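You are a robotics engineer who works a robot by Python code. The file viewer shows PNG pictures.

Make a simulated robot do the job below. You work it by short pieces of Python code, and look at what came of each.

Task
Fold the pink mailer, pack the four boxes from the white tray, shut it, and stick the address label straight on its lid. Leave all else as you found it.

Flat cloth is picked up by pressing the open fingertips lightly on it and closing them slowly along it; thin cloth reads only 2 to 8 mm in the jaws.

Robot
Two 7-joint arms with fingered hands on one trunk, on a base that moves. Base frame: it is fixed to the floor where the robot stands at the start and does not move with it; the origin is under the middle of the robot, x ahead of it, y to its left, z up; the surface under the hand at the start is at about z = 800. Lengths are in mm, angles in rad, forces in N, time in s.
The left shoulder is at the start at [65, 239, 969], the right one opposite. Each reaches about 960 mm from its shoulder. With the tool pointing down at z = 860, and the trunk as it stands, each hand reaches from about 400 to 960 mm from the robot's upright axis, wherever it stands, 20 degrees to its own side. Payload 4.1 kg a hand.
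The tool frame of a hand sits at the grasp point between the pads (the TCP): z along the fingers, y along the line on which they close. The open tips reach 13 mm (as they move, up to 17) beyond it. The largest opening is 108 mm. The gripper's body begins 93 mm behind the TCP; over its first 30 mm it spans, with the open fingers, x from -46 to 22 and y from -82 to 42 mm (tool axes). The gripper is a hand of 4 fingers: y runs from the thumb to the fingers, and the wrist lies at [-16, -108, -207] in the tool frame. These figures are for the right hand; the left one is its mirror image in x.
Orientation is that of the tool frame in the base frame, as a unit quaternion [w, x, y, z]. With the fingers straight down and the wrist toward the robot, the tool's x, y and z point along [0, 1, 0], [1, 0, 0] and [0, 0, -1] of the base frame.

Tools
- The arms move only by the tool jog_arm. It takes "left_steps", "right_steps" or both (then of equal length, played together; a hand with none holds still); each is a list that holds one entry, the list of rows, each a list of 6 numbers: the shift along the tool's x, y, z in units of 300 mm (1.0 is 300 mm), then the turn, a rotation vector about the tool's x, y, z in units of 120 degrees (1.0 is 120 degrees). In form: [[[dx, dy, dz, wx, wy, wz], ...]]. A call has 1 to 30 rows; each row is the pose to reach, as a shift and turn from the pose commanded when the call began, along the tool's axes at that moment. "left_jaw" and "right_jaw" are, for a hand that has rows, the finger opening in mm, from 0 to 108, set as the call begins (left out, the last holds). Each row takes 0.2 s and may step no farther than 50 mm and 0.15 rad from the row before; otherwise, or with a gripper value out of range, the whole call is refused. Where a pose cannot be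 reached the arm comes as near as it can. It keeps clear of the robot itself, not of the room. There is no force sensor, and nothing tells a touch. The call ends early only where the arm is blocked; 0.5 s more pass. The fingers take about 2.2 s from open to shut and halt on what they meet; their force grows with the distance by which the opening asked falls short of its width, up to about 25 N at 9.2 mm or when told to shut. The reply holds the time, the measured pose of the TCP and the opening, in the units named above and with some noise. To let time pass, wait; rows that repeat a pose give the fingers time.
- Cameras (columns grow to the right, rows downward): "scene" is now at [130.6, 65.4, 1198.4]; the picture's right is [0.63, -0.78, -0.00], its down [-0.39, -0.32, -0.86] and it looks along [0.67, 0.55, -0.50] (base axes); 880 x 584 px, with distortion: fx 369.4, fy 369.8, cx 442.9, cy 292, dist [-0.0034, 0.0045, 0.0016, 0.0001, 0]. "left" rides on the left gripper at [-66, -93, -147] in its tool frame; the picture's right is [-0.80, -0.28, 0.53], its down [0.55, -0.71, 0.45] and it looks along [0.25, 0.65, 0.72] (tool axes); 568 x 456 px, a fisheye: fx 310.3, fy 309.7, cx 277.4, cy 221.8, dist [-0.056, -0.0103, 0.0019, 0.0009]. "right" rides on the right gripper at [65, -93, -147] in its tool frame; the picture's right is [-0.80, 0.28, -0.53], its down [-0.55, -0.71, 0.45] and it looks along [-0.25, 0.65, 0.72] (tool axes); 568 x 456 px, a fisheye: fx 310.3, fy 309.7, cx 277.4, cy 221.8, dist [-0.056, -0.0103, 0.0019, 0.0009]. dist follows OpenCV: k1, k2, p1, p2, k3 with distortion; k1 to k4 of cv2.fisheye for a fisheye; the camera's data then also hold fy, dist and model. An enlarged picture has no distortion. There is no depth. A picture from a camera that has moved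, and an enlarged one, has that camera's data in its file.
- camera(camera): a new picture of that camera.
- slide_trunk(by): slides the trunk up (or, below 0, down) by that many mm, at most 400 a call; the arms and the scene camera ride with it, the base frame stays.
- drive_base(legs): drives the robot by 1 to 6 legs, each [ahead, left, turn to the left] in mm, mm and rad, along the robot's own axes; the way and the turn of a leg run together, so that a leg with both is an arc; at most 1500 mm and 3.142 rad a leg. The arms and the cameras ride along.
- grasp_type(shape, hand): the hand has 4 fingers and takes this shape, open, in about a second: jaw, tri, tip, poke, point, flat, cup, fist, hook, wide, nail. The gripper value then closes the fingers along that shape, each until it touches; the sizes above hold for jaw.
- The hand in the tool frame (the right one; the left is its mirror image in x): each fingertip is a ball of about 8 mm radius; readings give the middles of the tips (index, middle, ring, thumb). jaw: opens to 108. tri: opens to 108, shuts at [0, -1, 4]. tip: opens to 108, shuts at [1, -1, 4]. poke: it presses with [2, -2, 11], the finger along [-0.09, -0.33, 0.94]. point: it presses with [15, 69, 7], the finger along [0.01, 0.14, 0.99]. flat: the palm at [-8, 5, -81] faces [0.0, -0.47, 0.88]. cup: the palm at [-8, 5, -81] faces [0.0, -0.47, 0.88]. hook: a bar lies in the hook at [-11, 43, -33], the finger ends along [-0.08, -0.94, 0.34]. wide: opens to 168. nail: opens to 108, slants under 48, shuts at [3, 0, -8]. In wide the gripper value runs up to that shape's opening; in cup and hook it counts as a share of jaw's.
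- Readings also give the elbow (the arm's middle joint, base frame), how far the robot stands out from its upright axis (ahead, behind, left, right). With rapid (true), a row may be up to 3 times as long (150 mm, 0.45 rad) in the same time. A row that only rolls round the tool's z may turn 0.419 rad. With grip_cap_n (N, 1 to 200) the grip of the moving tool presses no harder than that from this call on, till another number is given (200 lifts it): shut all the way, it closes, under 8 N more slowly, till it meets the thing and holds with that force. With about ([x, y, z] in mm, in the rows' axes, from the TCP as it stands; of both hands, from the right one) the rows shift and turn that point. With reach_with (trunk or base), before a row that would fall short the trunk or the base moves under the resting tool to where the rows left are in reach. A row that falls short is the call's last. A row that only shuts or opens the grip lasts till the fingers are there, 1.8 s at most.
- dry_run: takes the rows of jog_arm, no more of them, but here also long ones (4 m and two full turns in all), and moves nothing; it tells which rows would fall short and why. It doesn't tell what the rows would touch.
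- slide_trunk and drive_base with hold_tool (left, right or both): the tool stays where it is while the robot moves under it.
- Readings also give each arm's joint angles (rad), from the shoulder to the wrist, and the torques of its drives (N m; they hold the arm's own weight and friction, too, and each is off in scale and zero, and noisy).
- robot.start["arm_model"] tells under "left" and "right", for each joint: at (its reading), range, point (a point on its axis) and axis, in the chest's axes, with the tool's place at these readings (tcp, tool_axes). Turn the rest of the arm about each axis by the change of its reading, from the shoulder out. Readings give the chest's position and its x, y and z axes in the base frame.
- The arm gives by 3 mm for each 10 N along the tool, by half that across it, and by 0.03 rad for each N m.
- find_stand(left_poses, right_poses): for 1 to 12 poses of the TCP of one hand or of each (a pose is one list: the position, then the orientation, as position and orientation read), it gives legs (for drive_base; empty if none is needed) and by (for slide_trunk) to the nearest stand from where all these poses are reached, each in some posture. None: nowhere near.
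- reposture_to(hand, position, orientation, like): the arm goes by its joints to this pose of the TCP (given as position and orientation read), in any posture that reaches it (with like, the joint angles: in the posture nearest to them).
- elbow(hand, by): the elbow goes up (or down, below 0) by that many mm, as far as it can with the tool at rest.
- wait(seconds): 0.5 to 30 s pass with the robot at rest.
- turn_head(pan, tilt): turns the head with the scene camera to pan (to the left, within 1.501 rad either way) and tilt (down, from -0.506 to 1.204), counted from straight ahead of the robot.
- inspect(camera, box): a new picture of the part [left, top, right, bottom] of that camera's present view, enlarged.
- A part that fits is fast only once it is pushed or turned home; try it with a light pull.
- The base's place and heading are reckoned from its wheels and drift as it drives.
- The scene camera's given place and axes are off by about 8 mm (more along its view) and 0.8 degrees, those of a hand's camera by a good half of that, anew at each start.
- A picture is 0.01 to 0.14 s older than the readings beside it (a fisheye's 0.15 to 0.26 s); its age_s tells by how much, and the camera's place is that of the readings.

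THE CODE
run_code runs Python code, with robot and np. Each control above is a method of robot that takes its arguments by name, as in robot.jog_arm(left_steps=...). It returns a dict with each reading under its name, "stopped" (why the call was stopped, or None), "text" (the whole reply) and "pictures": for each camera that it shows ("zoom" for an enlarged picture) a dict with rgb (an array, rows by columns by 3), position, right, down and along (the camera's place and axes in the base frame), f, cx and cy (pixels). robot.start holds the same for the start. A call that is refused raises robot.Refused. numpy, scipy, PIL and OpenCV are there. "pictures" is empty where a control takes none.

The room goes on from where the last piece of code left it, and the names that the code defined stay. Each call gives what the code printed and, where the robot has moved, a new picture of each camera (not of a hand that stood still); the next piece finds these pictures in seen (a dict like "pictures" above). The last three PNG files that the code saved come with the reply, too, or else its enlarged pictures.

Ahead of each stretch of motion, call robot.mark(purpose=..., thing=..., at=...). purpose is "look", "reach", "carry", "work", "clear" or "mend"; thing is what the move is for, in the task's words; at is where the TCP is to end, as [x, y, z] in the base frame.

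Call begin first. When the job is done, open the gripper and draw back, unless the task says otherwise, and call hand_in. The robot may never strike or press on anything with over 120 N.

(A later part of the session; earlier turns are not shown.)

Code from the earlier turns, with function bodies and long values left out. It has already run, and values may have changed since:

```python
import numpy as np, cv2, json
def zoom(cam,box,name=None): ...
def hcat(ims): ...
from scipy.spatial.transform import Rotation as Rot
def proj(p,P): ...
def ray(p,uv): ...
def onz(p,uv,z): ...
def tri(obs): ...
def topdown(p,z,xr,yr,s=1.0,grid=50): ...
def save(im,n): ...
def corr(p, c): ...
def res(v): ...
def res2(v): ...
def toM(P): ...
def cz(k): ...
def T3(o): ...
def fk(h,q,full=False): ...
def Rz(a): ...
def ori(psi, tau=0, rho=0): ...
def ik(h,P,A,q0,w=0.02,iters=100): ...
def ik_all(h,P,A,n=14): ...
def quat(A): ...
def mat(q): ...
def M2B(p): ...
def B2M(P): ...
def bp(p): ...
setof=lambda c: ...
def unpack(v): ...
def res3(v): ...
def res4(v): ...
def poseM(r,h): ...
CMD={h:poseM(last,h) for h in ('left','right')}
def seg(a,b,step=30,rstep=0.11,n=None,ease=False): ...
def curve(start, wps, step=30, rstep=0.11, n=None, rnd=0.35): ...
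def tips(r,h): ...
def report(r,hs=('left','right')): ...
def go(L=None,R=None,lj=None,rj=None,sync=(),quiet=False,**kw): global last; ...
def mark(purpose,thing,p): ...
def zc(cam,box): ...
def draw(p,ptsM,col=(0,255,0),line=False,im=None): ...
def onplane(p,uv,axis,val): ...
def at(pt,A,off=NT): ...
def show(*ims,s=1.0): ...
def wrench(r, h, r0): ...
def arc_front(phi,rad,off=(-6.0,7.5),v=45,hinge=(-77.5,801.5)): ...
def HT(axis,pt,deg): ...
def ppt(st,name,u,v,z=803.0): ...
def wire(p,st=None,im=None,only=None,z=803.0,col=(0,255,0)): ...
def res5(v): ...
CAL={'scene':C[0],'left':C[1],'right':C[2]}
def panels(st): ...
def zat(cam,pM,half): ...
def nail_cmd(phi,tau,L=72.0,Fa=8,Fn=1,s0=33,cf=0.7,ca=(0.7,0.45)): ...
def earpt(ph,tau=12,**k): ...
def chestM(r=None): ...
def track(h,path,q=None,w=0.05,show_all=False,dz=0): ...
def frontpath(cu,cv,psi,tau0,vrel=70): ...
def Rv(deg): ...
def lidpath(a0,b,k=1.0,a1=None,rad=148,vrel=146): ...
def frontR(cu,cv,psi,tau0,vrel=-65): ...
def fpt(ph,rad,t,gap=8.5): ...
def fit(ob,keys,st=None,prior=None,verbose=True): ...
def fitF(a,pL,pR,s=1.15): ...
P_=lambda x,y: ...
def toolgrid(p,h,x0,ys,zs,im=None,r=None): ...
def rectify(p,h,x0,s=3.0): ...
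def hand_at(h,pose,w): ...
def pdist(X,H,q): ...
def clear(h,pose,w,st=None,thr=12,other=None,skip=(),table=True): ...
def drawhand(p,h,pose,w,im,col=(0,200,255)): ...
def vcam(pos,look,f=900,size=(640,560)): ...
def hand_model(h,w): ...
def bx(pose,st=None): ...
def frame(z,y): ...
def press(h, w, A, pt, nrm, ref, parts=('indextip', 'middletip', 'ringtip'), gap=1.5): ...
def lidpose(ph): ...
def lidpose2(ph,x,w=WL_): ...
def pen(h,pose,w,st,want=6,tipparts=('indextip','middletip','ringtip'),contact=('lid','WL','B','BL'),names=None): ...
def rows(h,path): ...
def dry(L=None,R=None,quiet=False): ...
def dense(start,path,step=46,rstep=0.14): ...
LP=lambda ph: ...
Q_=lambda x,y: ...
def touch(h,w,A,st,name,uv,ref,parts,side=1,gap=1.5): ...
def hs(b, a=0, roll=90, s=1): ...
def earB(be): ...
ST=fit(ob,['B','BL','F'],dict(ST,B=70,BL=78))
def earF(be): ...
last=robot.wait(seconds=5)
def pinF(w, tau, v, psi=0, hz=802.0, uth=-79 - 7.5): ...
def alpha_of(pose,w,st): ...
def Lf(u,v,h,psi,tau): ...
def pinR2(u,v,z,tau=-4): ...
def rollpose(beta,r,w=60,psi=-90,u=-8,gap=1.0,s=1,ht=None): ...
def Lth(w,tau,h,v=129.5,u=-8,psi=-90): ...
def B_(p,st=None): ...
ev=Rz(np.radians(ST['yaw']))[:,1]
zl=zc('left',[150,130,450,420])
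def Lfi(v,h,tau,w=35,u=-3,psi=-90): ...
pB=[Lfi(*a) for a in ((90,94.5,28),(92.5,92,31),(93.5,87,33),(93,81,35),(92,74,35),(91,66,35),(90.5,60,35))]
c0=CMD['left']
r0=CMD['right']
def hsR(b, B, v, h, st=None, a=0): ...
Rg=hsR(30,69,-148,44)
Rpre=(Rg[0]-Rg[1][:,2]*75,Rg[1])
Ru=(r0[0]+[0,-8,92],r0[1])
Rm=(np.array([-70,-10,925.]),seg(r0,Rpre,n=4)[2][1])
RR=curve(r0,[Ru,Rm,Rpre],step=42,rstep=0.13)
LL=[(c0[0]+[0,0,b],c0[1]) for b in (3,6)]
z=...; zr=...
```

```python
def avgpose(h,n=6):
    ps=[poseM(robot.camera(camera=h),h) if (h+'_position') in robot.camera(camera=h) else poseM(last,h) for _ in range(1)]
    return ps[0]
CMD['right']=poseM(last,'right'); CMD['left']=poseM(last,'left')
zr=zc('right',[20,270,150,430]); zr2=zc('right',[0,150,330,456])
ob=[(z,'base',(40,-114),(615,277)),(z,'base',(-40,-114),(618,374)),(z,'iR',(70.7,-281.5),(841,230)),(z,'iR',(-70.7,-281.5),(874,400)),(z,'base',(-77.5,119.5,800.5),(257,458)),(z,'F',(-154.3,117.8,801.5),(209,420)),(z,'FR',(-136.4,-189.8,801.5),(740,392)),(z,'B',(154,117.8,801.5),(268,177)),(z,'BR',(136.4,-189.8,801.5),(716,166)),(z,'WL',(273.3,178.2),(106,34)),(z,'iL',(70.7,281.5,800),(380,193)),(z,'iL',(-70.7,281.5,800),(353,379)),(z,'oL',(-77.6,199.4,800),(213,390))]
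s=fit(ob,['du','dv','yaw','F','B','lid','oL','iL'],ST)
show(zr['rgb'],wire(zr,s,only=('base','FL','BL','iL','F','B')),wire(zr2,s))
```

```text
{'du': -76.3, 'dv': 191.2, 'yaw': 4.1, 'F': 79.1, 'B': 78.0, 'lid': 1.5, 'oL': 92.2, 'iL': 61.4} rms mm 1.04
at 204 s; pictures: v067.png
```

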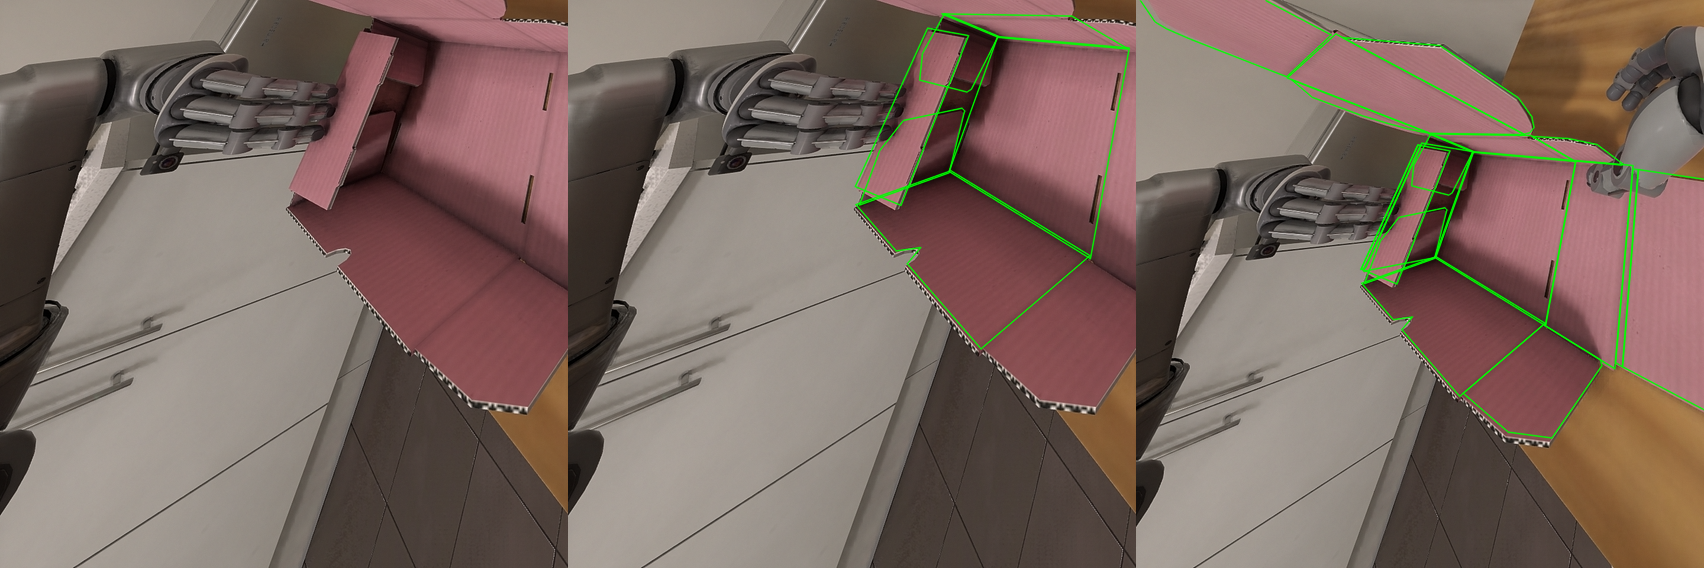

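```python
s=fit([(zr,'BL',(80.5,188.5),(421,85)),(zr,'FL',(-80.5,188.5),(398,113))],['BL','FL'],s)
ST.update(s)
Rg=hsR(26,78,-147,49); Rup_=hsR(26,90.5,-147,49)
print(clear('right',Rg,58),clear('right',Rg,3))
RR=curve(CMD['right'],[(Rg[0]-Rg[1][:,2]*42,Rg[1]),Rg],step=25)
R2=seg(Rg,Rup_,n=4,ease=True)
c0=CMD['left']; ev=Rz(np.radians(ST['yaw']))[:,1]
LL=[(c0[0]+[0,0,b]+ev*a,c0[1]) for a,b in ((0,3),(-1,6),(-1,8),(0,8))]
if dry(R=RR+R2):
    mark('mend','pink mailer (back wall)',Rup_[0])
    go(R=RR,rj=30,quiet=True)
    go(R=[Rg],rj=0,grip_cap_n=12)
    go(LL,R2)
    print([B_(t).round(1) for t in tips(last,'left')])
    s=dict(ST); s.update(B=90,BL=90,FL=90,iL=50,oL=90)
    z=zat('scene',np.array([-70,190,850.]),100); zr=zat('right',np.array([-80,280,850.]),70); show(wire(z,s),zr['rgb'])
```

```text
{'BL': 125.0, 'FL': 106.3} rms mm 1.63
{'table': 'ringtip 10'} {'BR': 'indextip 0'}
every row is in reach
time: 208.0 | right joints allow a turn about the tool's z of: [2.618, -1.92] | stopped: None
  right pos [ 21.6  51.9 848.1] err [-0.   1.2 -1.3] [-0.1 -0.2 -0.3] w 0.1 q [ 0.51  0.48 -0.87  1.73  0.74 -0.57  1.42] tq [14.83, 4.39, 8.14, 9.58, -0.84, 1.7, 0.04]
     tips tool [[8.1, 3.8, 5.5], [-8.3, 5.3, 3.7], [-28.2, 4.4, 0.6], [1.8, -10.7, 3.2]] idx [ 25.8  60.7 852.1] thumb [ 11.   54.9 850.5]
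time: 209.3 | left joints allow a turn about the tool's z of: [2.094, -3.665] | right joints allow a turn about the tool's z of: [2.443, -2.269] | stopped: None
  left pos [-100.3  306.6  883.8] err [-0.   0.2 -2.7] [ 0.2  0.2 -0.1] w 34.7 q [ 0.13  0.78  0.08  1.72  2.07 -1.48 -1.28] tq [15.35, 15.03, 10.08, 5.22, 0.38, 0.32, 0.28]
     tips tool [[-8.1, 24.6, 3.5], [9.1, 23.1, 3.2], [28.6, 26.1, 0.6], [1.4, -25.8, 3.1]] idx [-106.9  284.5  896.1] thumb [-100.1  325.1  865.4]
  right pos [ 11.9  50.1 851.4] err [0.8 0.1 0.9] [-0.2  0.1 -0.4] w 0.1 q [ 0.41  0.45 -0.84  1.75  0.55 -0.44  1.33] tq [13.39, 1.84, 6.75, 12.0, -0.86, 1.99, -0.04]
     tips tool [[8.6, 5.1, 5.0], [-10.9, 4.9, 4.0], [-28.5, 3.1, 0.4], [0.8, -9.6, 3.2]] idx [ 16.4  58.7 856.9] thumb [  2.1  52.7 850.6]
[array([-23.9,  95.3, 896.1]), array([ -6.7,  96.8, 895.7]), array([ 12.8,  96.3, 899.9]), array([-14.2, 135.2, 865.4])]
at 209 s; pictures: scene, right, left, v068.png
```

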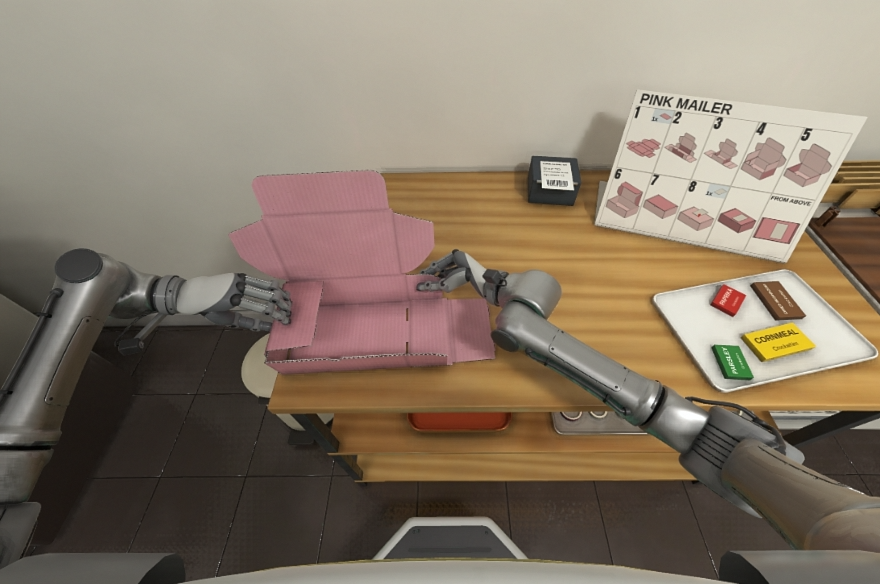

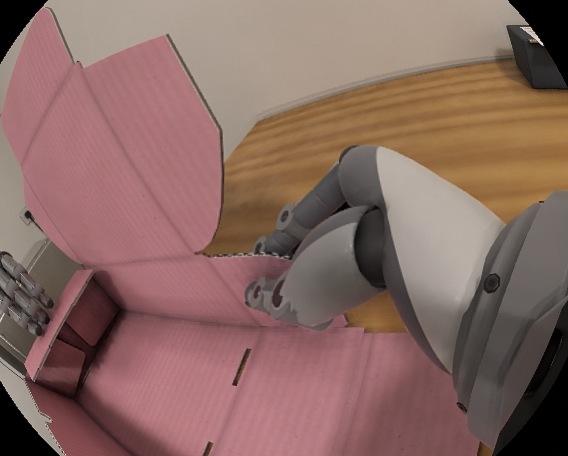

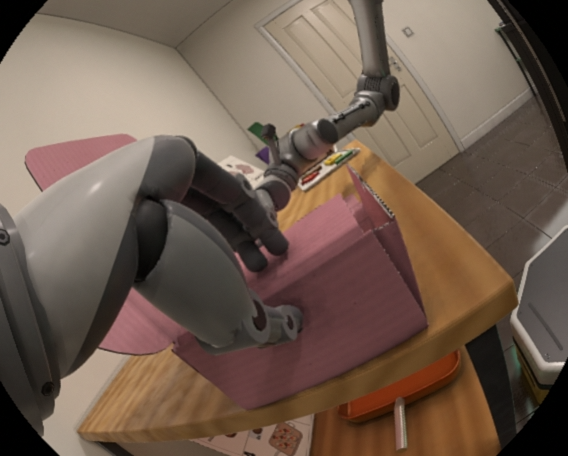

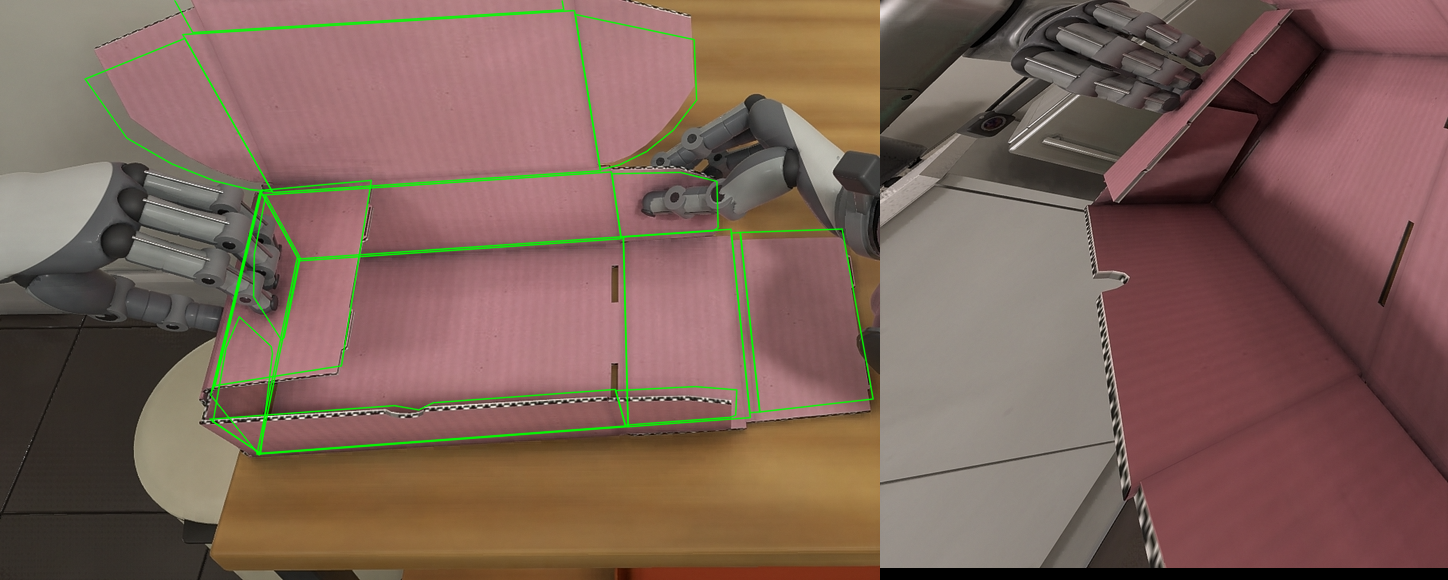

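```python
ob=[(z,'base',(40,-114),(615,283)),(z,'iR',(70.7,-281.5),(842,237)),(z,'iR',(-70.7,-281.5),(869,410)),(z,'base',(-77.5,119.5,800.5),(252,456)),(z,'F',(-154.3,117.8,801.5),(203,421)),(z,'FR',(-136.4,-189.8,801.5),(731,402)),(z,'B',(154,117.8,801.5),(262,186)),(z,'WL',(273.3,178.2),(96,47)),(z,'WR',(273.3,-178.2),(692,17)),(z,'iL',(70.7,281.5,800),(372,189)),(z,'iL',(-70.7,281.5,800),(337,374)),(z,'oL',(-77.6,199.4,800),(204,392))]
s=fit(ob,['du','dv','yaw','F','B','lid','oL','iL'],ST)
ob2=[(zr,'BL',(80.5,188.5),(393,103)),(zr,'FL',(-80.5,188.5),(377,117)),(zr,'base',(-76,116.3),(336,203)),(zr,'base',(76,116.3),(442,50)),(zr,'F',(-154.3,117.8,801.5),(207,207)),(zr,'iL',(-70.7,281.5,801.5),(236,201)),(zr,'iL',(70.7,281.5,801.5),(410,10))]
s2=fit(ob2,['du','dv','yaw','dz','BL','FL','iL'],s)
show(wire(z,s),wire(zr,s2,only=('base','FL','BL','iL','F','B')))
print([B_(t,s).round(1) for t in tips(last,'left')])
```

```text
{'du': -78.4, 'dv': 193.3, 'yaw': 2.9, 'F': 78.9, 'B': 85.8, 'lid': -4.2, 'oL': 90.5, 'iL': 57.1} rms mm 0.86
{'du': -80.9, 'dv': 199.5, 'yaw': 3.3, 'dz': -2.0, 'BL': 81.9, 'FL': 89.7, 'iL': 53.3} rms mm 1.51
[array([-23.8,  92.6, 896.1]), array([ -6.6,  94.4, 895.7]), array([ 12.9,  94.2, 899.9]), array([-14.9, 132.7, 865.4])]
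at 209 s; pictures: v069.png
```

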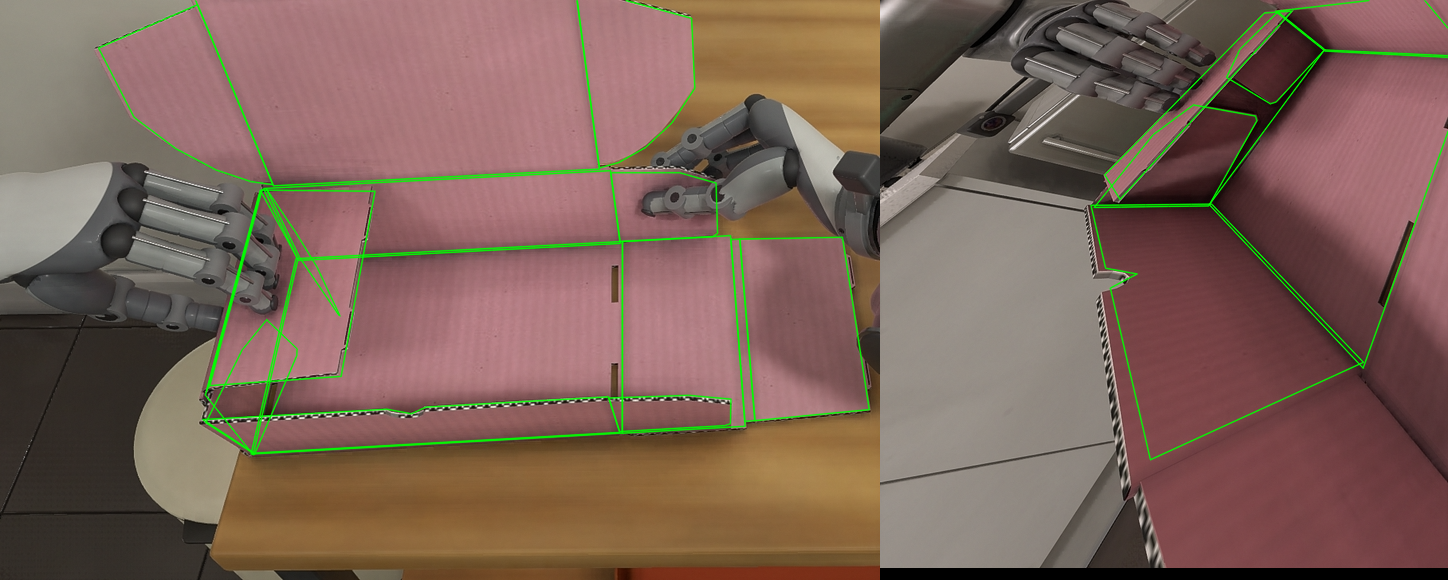

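```python
ST.update(s); ST.update(BL=90,FL=90)
CMD['left']=poseM(last,'left')
c0=CMD['left']; ev=Rz(np.radians(ST['yaw']))[:,1]
P=lambda a,b:(c0[0]+[0,0,b]+ev*a,c0[1])
mark('work','pink mailer (left side wall)',P(-1,-34)[0])
go([P(0,-4),P(0.5,-9),P(0.5,-15)])
e=(poseM(last,'left')[0]-CMD['left'][0])[2]
print([B_(t).round(1) for t in tips(last,'left')])
if e<6:
    go([P(0,-21),P(-0.5,-28),P(-1,-34)]); print([B_(t).round(1) for t in tips(last,'left')])
z=zat('scene',np.array([-70,190,850.]),100); zr=zat('right',np.array([-80,280,850.]),70); show(z['rgb'],zr['rgb'])
```

```text
time: 210.5 | left joints allow a turn about the tool's z of: [2.094, -3.665] | stopped: None
  left pos [-98.9 306.  872.1] err [ 1.5 -1.2  3.3] [-0.3 -0.2  0.1] w 36.3 q [ 0.13  0.77  0.07  1.68  2.07 -1.48 -1.31] tq [12.25, 14.97, 7.52, 4.06, -0.64, 0.02, 0.19]
     tips tool [[-8.6, 25.4, 3.4], [9.6, 28.3, 5.0], [28.6, 26.1, 0.6], [1.4, -25.8, 3.1]] idx [-105.9  283.3  885.1] thumb [-98.6 324.3 853.6]
[array([-22.8,  91.3, 885.1]), array([ -4.6,  88.6, 886. ]), array([ 14.3,  93.6, 888.4]), array([-13.5, 131.8, 853.6])]
time: 211.6 | left joints allow a turn about the tool's z of: [2.094, -3.665] | stopped: None
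  left pos [-98.5 303.8 860.1] err [ 1.7 -1.8 10.3] [-0.9 -0.6  0.3] w 38.4 q [ 0.13  0.75  0.06  1.65  2.06 -1.49 -1.35] tq [3.88, 14.36, 1.1, -0.18, -3.45, -0.68, -0.2]
     tips tool [[-8.5, 27.9, 4.3], [10.1, 28.2, 3.7], [27.8, 27.7, 0.3], [1.4, -25.8, 3.1]] idx [-105.3  278.8  874.2] thumb [-98.2 322.  841.4]
[array([-22.5,  86.8, 874.2]), array([ -3.9,  87.5, 875.3]), array([ 13.6,  90.7, 878. ]), array([-13.2, 129.5, 841.4])]
at 212 s; pictures: scene, left, v070.png
```

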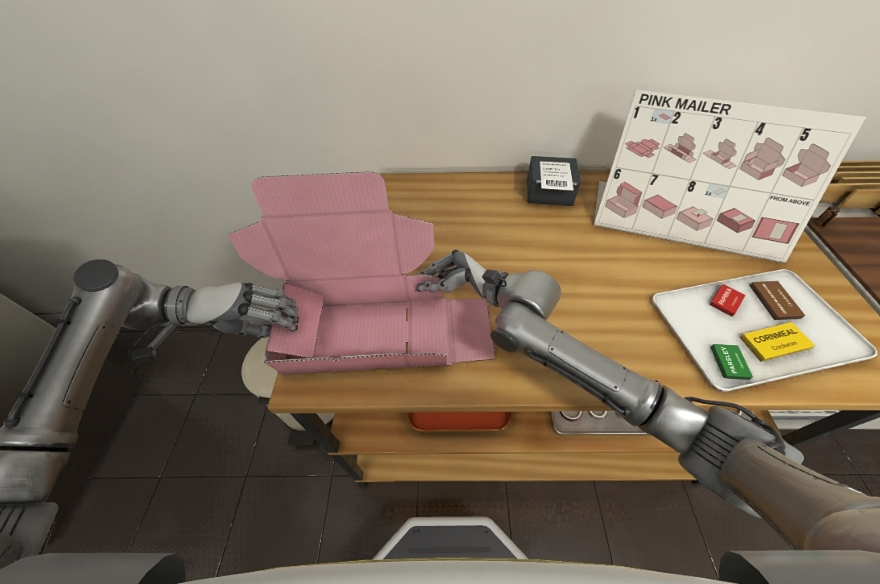

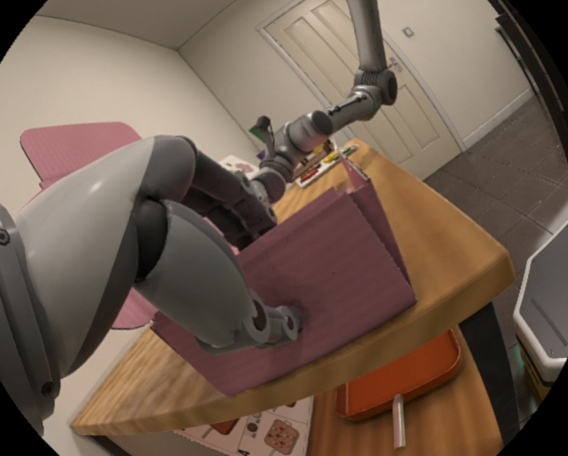

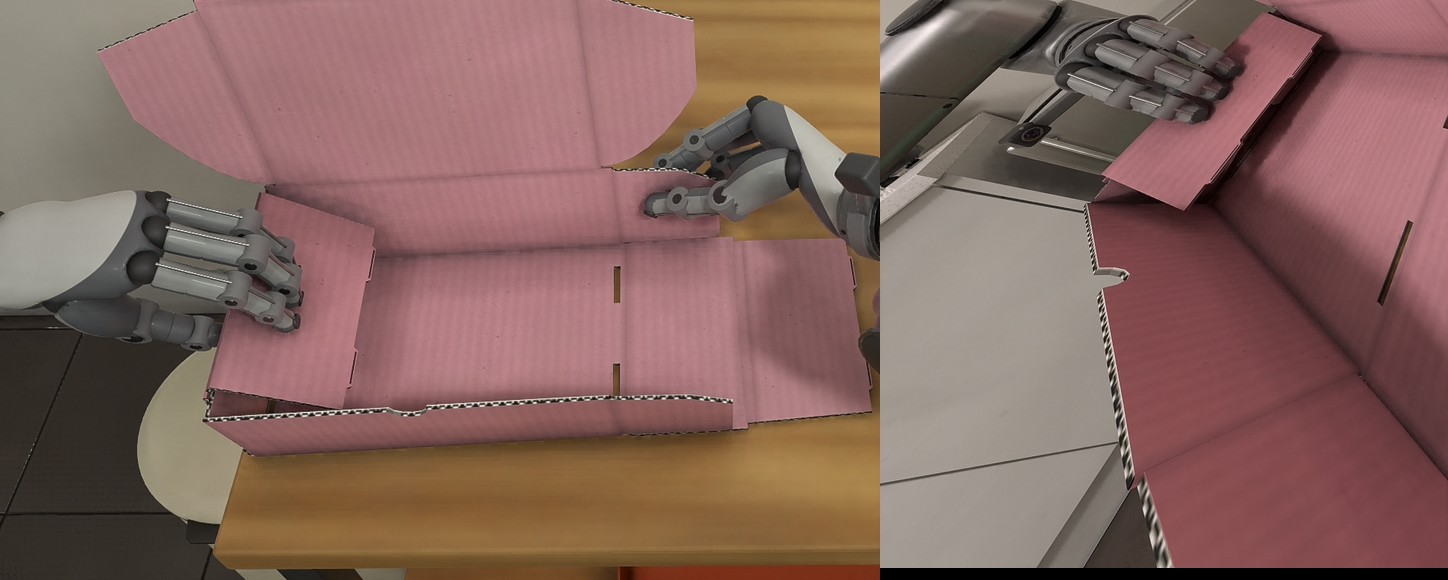

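```python
pd=[Lth(30,29,38,v=130.5,u=-5),Lth(22,22,38,v=130.5,u=-5),Lth(15,15,38,v=130.5,u=-5),Lth(10,8,38,v=130,u=-5),Lth(9,3,38,v=129.5,u=-5),Lth(9,0,38,v=129.2,u=-5)]
print(B_(CMD['left'][0]).round(1),[B_(P[0]).round(1) for P in pd])
mark('work','pink mailer (left side wall)',pd[-1][0])
try:
    r=go(pd,lj=0)
finally:
    print([B_(t).round(1) for t in tips(last,'left')])
    z=zat('scene',np.array([-70,190,850.]),100); zr=zat('right',np.array([-80,290,830.]),60); show(z['rgb'],zr['rgb'])
```

```text
[-16.1 113.3 849.8] [array([-15. , 111.8, 853.3]), array([-15. , 114. , 849.4]), array([-15. , 116.3, 846.4]), array([-15. , 117.5, 844.3]), array([-15. , 117.2, 843.2]), array([-15. , 116.7, 842.5])]
[array([-22.5,  86.8, 874.2]), array([ -3.9,  87.5, 875.3]), array([ 13.6,  90.7, 878. ]), array([-13.2, 129.5, 841.4])]
Traceback (most recent call last):
  File "code102", line 5, in <module>
    r=go(pd,lj=0)
  File "code22", line 56, in go
    r=robot.jog_arm(**k); last=r
Refused: row 1 steps farther than a row can; nothing moved
at 212 s; pictures: scene, v071.png
```

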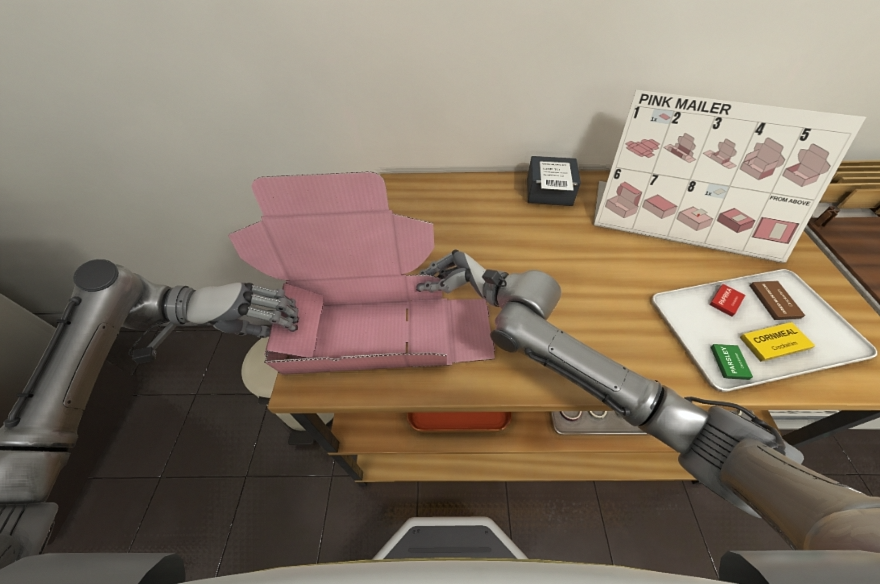

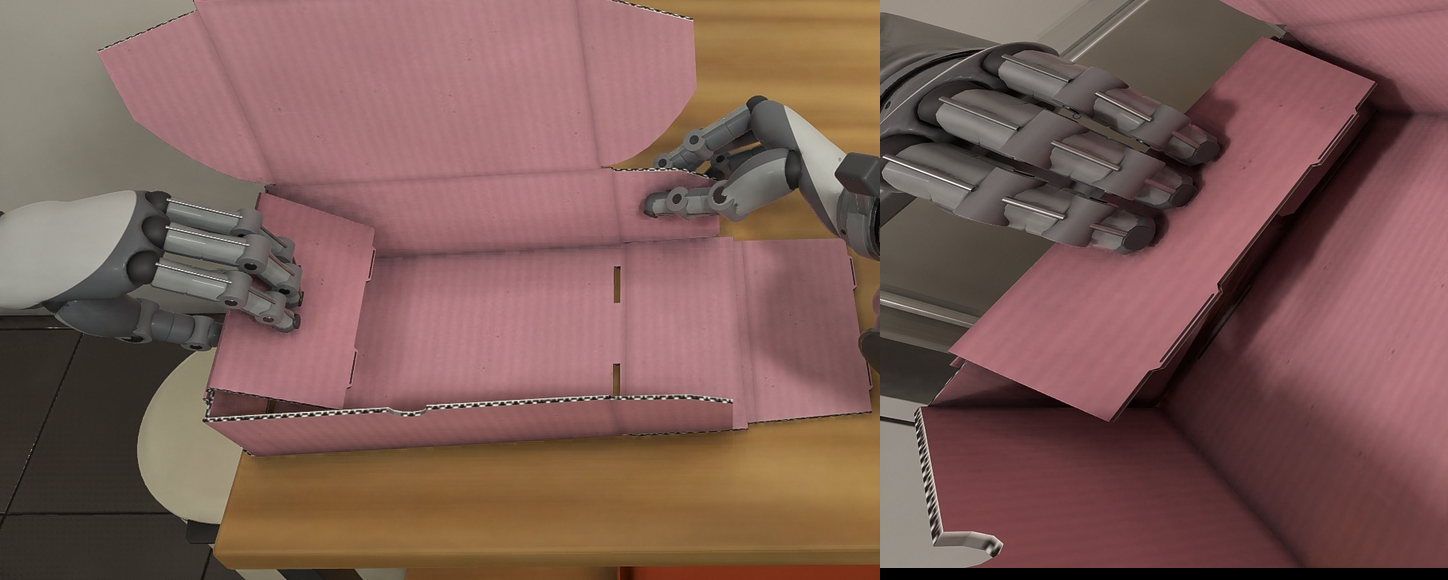

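```python
pd=[Lth(33,33,36,v=130.5,u=-5),Lth(25,26,36,v=130.5,u=-5),Lth(18,19,36,v=130.5,u=-5),Lth(12,12,37,v=130.3,u=-5),Lth(9,5,38,v=129.7,u=-5),Lth(9,0,38,v=129.2,u=-5)]
pd=dense(CMD['left'],pd); print(len(pd))
try:
    r=go(pd,lj=0)
finally:
    print([B_(t).round(1) for t in tips(last,'left')])
    z=zat('scene',np.array([-70,190,850.]),100); zr=zat('right',np.array([-80,290,830.]),60); show(z['rgb'],zr['rgb'])
```

```text
6
time: 213.3 | left joints allow a turn about the tool's z of: [2.967, -2.967] | stopped: None
  left pos [-98.2 295.9 866. ] err [  1.1 -13.2  23.5] [-3.  -0.8 -0. ] w 36.0 q [ 0.25  0.91 -0.22  2.    1.56 -1.44 -0.9 ] tq [-12.39, 21.01, -5.42, -12.49, -6.59, -5.22, -1.1]
     tips tool [[-8.3, 23.3, 5.5], [9.1, 24.1, 1.8], [27.6, 25.8, 0.2], [2.4, -26.5, 3.5]] idx [-105.3  271.9  861.6] thumb [-97.1 322.2 861.1]
[array([-22.8,  79.9, 861.6]), array([ -5.5,  79.3, 865.6]), array([ 13. ,  77.7, 867.5]), array([-12.1, 129.7, 861.1])]
at 213 s; pictures: scene, left, v072.png
```

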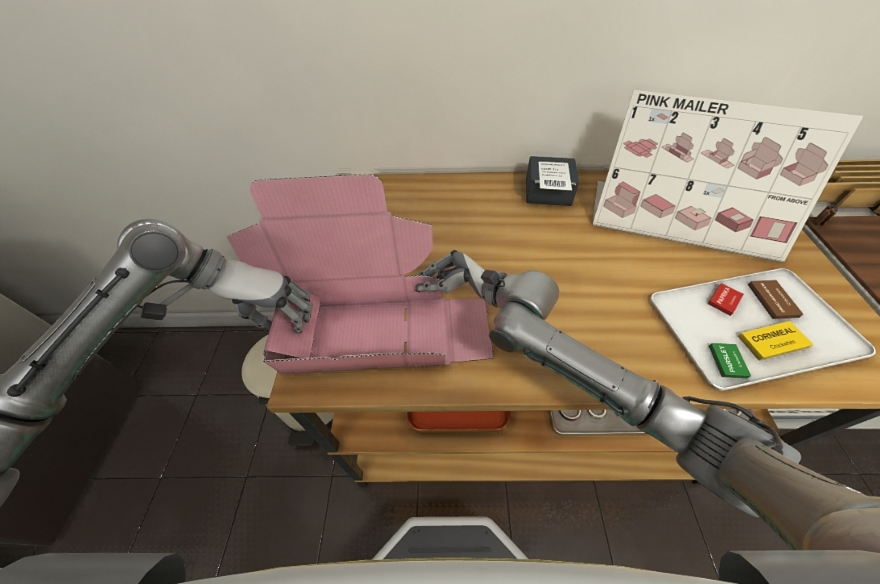

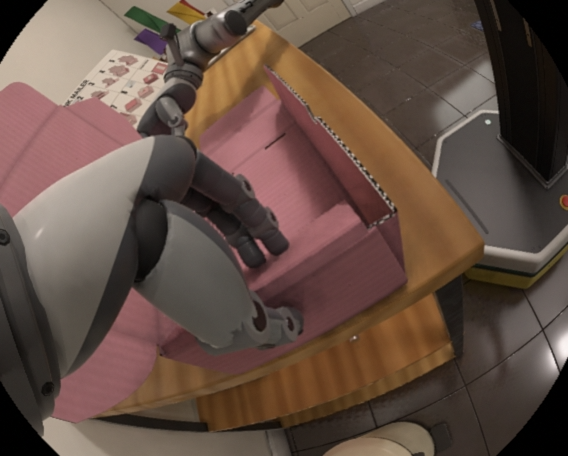

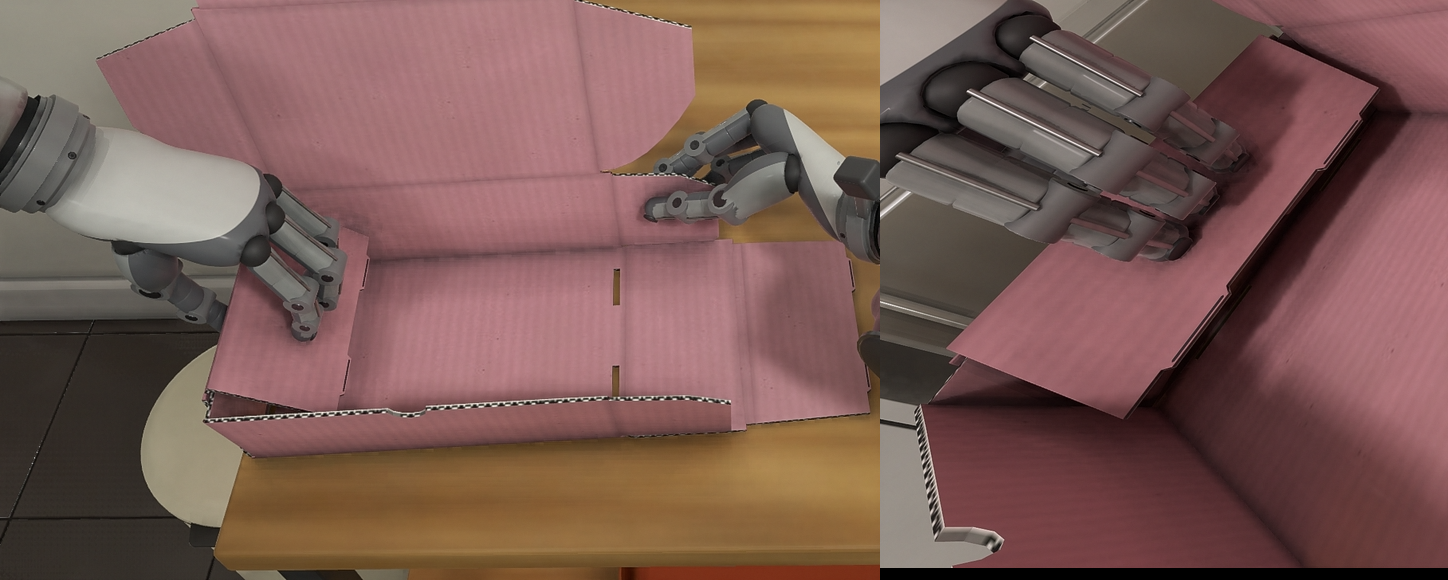

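```python
z1=zat('scene',ppt(ST,'oL',-77,199)+[0,-12,-8],14); z2=zat('scene',ppt(ST,'oL',77,199)+[0,-12,-8],14)
l1=zat('left',ppt(ST,'oL',-77,199)+[0,-5,0],45); r1=zat('right',ppt(ST,'oL',-77,199)+[0,-5,-15],35);  r2=zat('right',ppt(ST,'oL',77,199)+[0,-5,-15],35)
show(z1['rgb'],z2['rgb']); show(l1['rgb'],r1['rgb'],r2['rgb'])
```

```text
at 213 s; pictures: v073.png, v074.png
```

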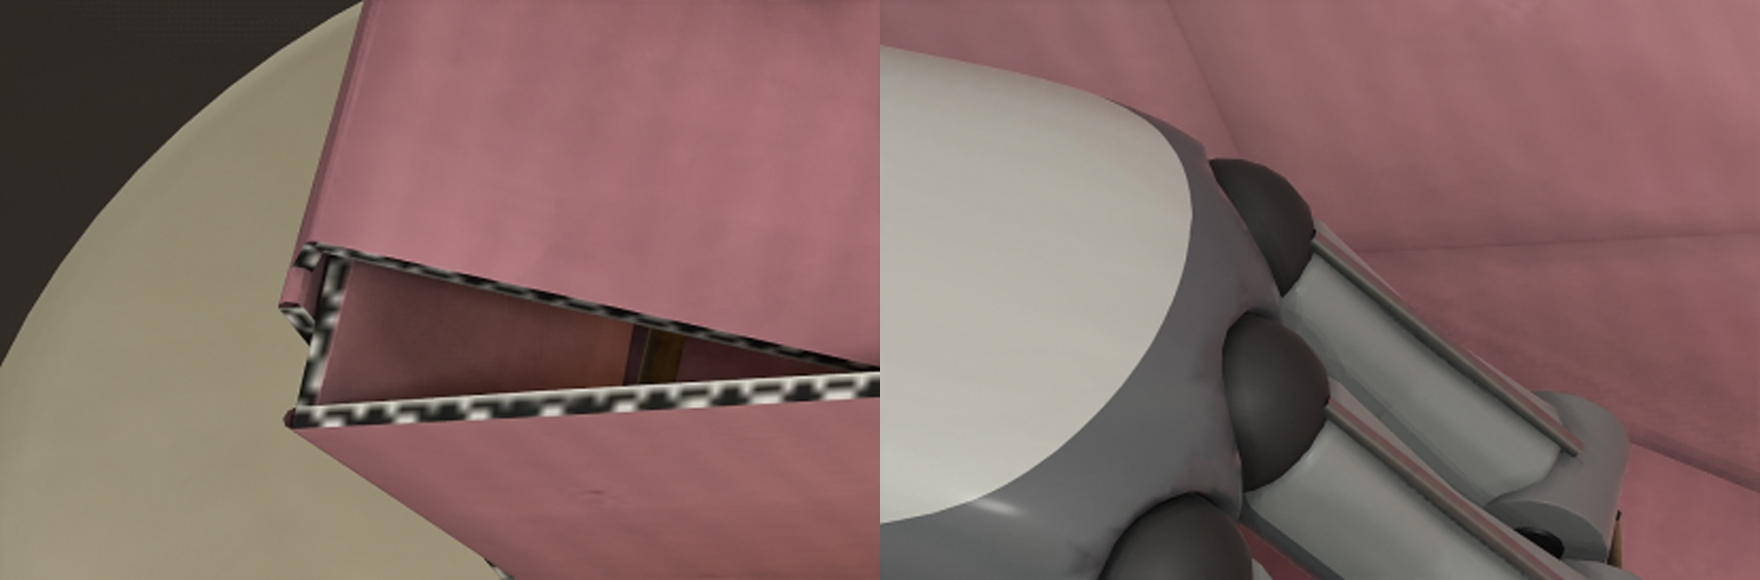

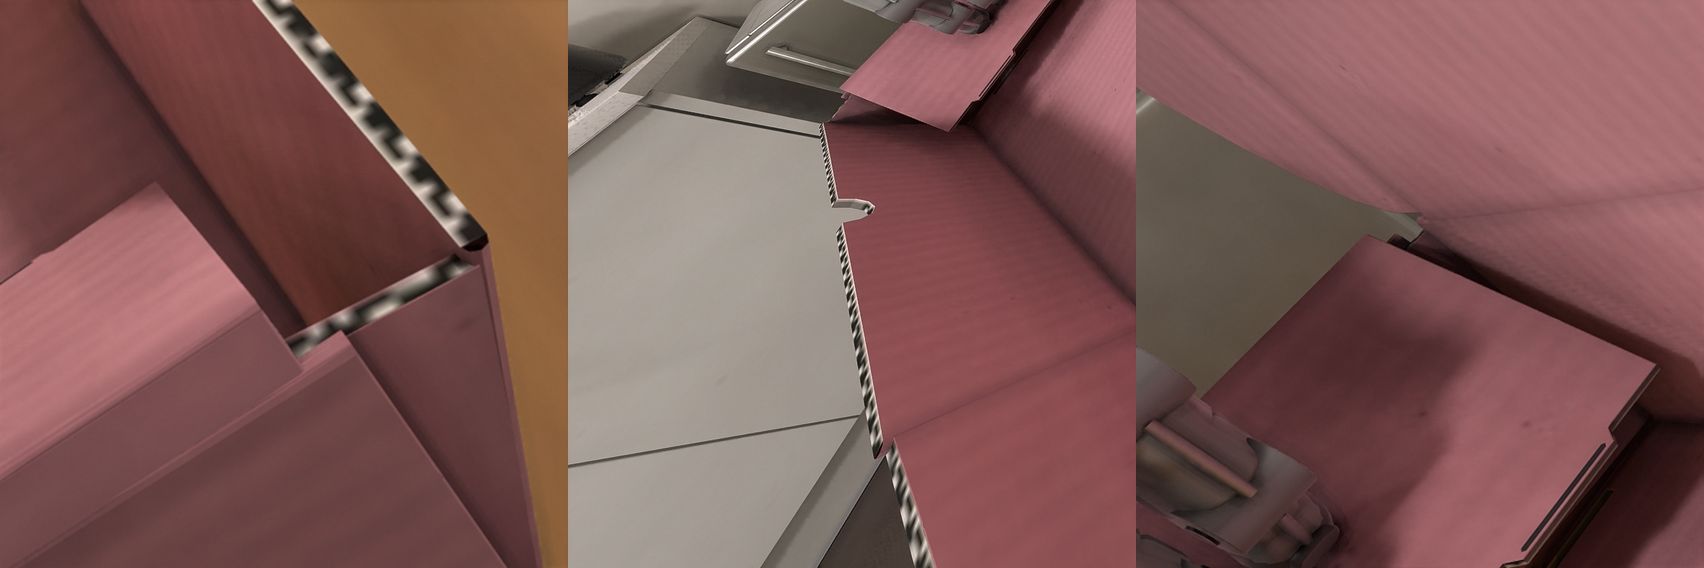

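```python
pts={'a wall top':((282,305),(343,332)),'b strip bot':((291,268),(302,372)),'c strip top':((304,246),(262,313)),'d flap start':((318,243),(252,297)),'e ear hinge top':((302,402),(478,264)),'f F top outer':((297,427),(485,236))}
for k,(a,b) in pts.items():
    X,res=tri([(z1,a),(l1,b)]); print(k,(B_(B2M(X))-[0,0,801.5]).round(1),np.round(res,1))
print(B_(B2M(l1['position'])).round(0),B_(B2M(z1['position'])).round(0))
r3=zc('right',[15,345,75,405]); r4=zc('right',[70,255,130,315])
l2=zc('left',[345,195,405,255])
show(r3['rgb'],r4['rgb'],l2['rgb'])
```

```text
a wall top [-80.5 120.2  80.2] [0.4 0.4]
b strip bot [-75.8 120.8  79.5] [0.2 0.2]
c strip top [-76.  117.2  84.5] [0.3 0.3]
d flap start [-76.  115.6  84.9] [0.3 0.3]
e ear hinge top [-91.4 117.9  75.8] [1. 1.]
f F top outer [-93.9 117.   76.5] [0.1 0.1]
[ -79.  205. 1007.] [-402. -180. 1436.]
at 213 s; pictures: v075.png
```

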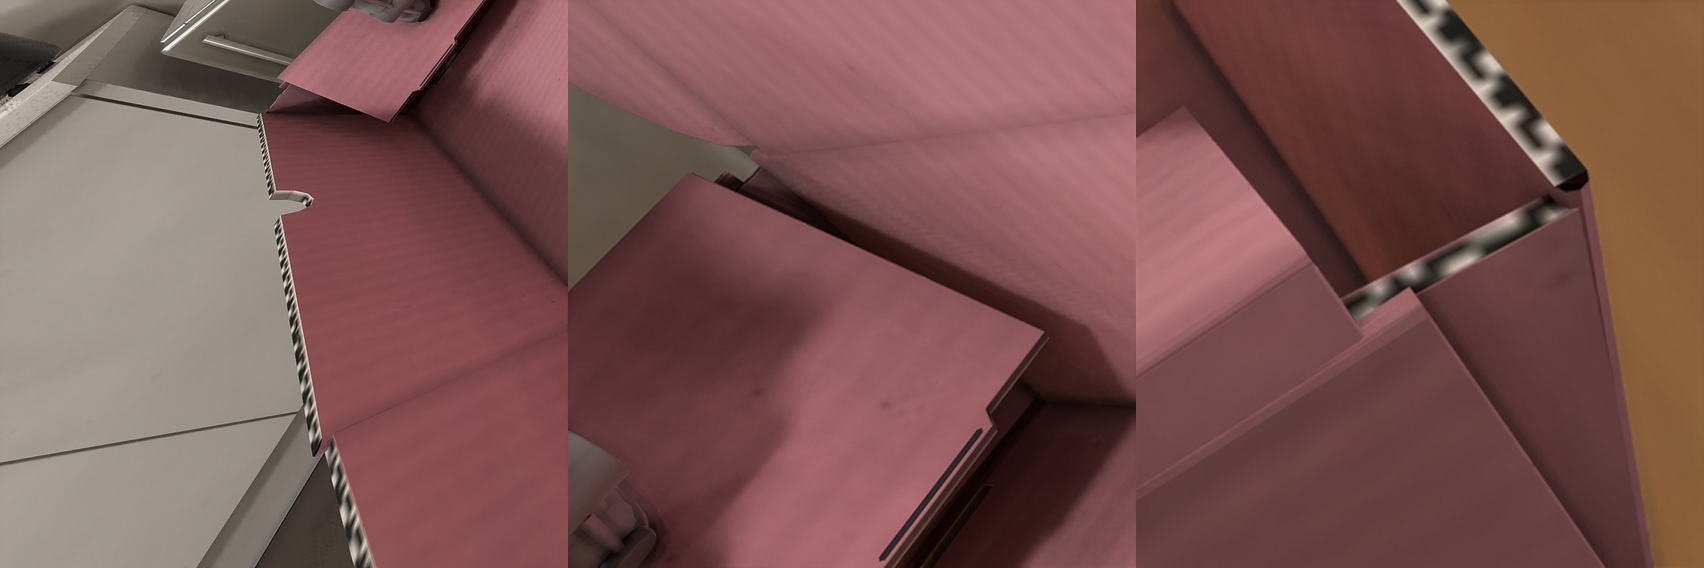

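```python
Lrel=Lth(40,3,60,v=130.5,u=-5); print(B_(Lrel[0]),B_(poseM(last,'left')[0]))
LL=seg(CMD['left'],Lrel,n=3)
r0=CMD['right']
def hsW(b,v,h,u=0,a=0):
    A=Rz(np.radians(a))@frame([0,np.cos(np.radians(b)),-np.sin(np.radians(b))],[1,0,0]); return bx((np.array([u,v,801.5+h]),A))
R1=(r0[0]-r0[1][:,2]*62,r0[1]); R2=hsW(30,-235,72)
RR=[r0]*2+curve(r0,[R1,R2],step=30)
for P in RR: print(P[0].round(0),clear('right',P,30))
if dry(LL,RR):
    mark('mend','pink mailer (front and back walls)',R2[0])
    go(LL,RR,lj=40,rj=40,grip_cap_n=200)
    last=robot.grasp_type(shape='wide',hand='right'); report(last,('right',))
    print([B_(t).round(1) for t in tips(last,'left')],[B_(t).round(1) for t in tips(last,'right')])
    z=zat('scene',np.array([-70,120,850.]),100); zr=corr(robot.camera(camera='right')['pictures']['right'],CAL['right']); show(z['rgb'],zr['rgb'])
```

```text
[-15.         102.6953809  865.96129538] [-14.55688762 103.44062905 866.        ]
[ 11.  50. 850.] {}
[ 11.  50. 850.] {}
[ 12.  33. 859.] {}
[ 14.  10. 870.] {}
[ -0. -12. 877.] {}
[-26. -24. 876.] {}
[-49. -34. 874.] {}
[-66. -41. 874.] {}
every row is in reach
time: 215.6 | left joints allow a turn about the tool's z of: [2.793, -2.793] | right joints allow a turn about the tool's z of: [2.094, -6.283] | stopped: None
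  left pos [-100.1  293.8  866.2] err [-1.4 -1.3  0.2] [ 0.  -0.1 -0.3] w 42.1 q [ 0.26  0.91 -0.23  2.03  1.55 -1.44 -0.87] tq [15.41, 14.43, 11.56, 4.68, -0.23, 0.66, 0.32]
     tips tool [[-7.9, 27.6, 4.1], [10.4, 27.4, 3.9], [27.7, 27.8, 0.5], [2.4, -28.9, 3.5]] idx [-106.6  265.7  863.5] thumb [-99.  322.6 861.2]
  right pos [-66.2 -42.  876.1] err [ 0.1 -0.6  2.6] [-0.1  0.1 -0.1] w 40.3 q [ 0.22  0.69 -0.78  2.1   0.49 -0.55  1.4 ] tq [9.96, 8.83, 7.46, 9.9, -1.0, 1.91, -0.07]
     tips tool [[8.0, 28.2, 4.1], [-8.6, 27.8, 4.2], [-27.9, 28.5, -0.3], [-2.0, -29.0, 2.9]] idx [-38.4 -33.1 880.9] thumb [-95.2 -42.  872.9]
time: 216.5 | stopped: None
  right pos [-66.3 -42.  876.1] err [ 0.  -0.6  2.6] [-0.1  0.1 -0.1] w 155.8 q [ 0.22  0.69 -0.78  2.1   0.49 -0.54  1.4 ] tq [9.72, 7.46, 7.25, 9.91, -1.08, 1.82, -0.02]
     tips tool [[7.5, 91.0, -18.1], [-9.2, 87.0, -15.1], [-26.8, 87.3, -18.5], [-9.6, -88.8, -14.1]] idx [ 25.2 -49.3 891.6] thumb [-154.1  -63.4  875. ]
[array([-26.1,  76.5, 864.3]), array([ -7.3,  74.1, 863.3]), array([ 10.8,  80.4, 867.6]), array([-13.6, 128.4, 861.4])] [array([  91. , -247.6,  891.6]), array([  87. , -253.4,  875.6]), array([  87.2, -265.2,  862.1]), array([ -88.8, -252.5,  875. ])]
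at 217 s; pictures: scene, right, v076.png
```

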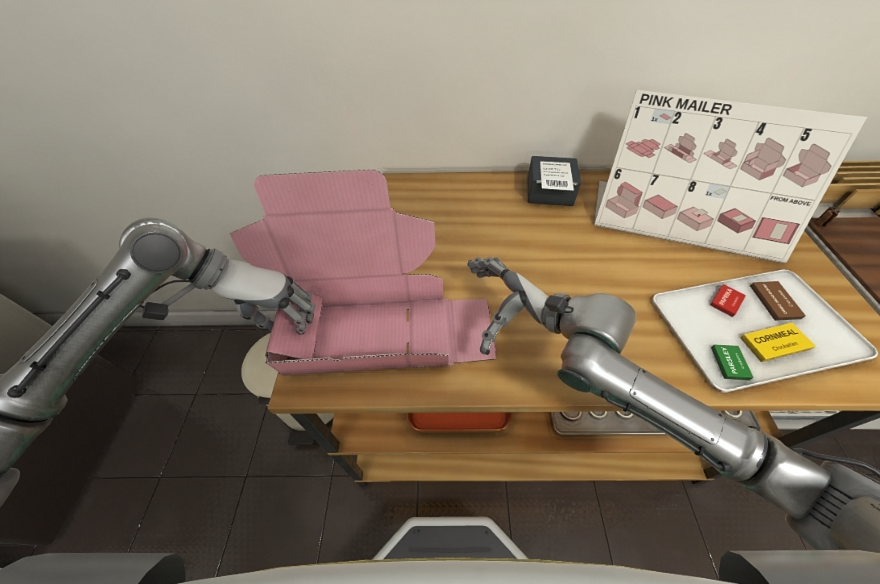

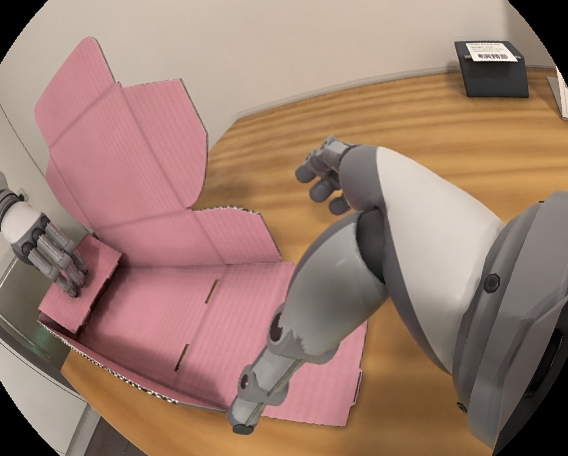

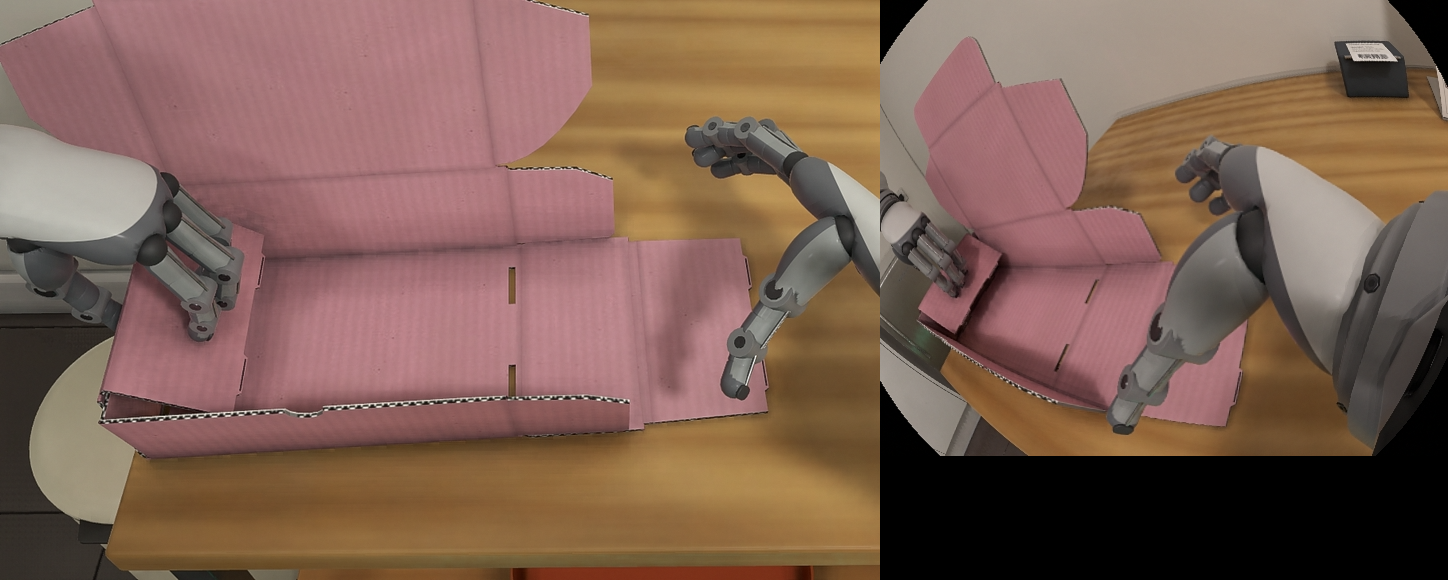

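```python
ob=[(z,'base',(40,-114),(512,285)),(z,'iR',(70.7,-281.5),(740,239)),(z,'iR',(-70.7,-281.5),(767,411)),(z,'base',(-77.5,119.5,800.5),(145,457)),(z,'F',(-154.3,117.8,801.5),(99,421)),(z,'FR',(-136.4,-189.8,801.5),(629,403)),(z,'BR',(136.4,-189.8,801.5),(613,179)),(z,'WL',(273.3,178.2),(1,44)),(z,'WR',(273.3,-178.2),(589,15)),(z,'iL',(70.7,281.5,800),(264,235)),(z,'B',(154,-117.8,801.5),(510,167)),(z,'oL',(-77.6,199.4,800),(101,401))]
s=fit(ob,['du','dv','yaw','F','B','lid','oL','iL'],ST)
zr=zc('right',[20,200,300,456])
show(wire(z,s),zr['rgb'])
```

```text
{'du': -80.4, 'dv': 191.5, 'yaw': 2.9, 'F': 80.1, 'B': 82.1, 'lid': -1.1, 'oL': 91.5, 'iL': 96.7} rms mm 0.89
at 217 s; pictures: v077.png
```

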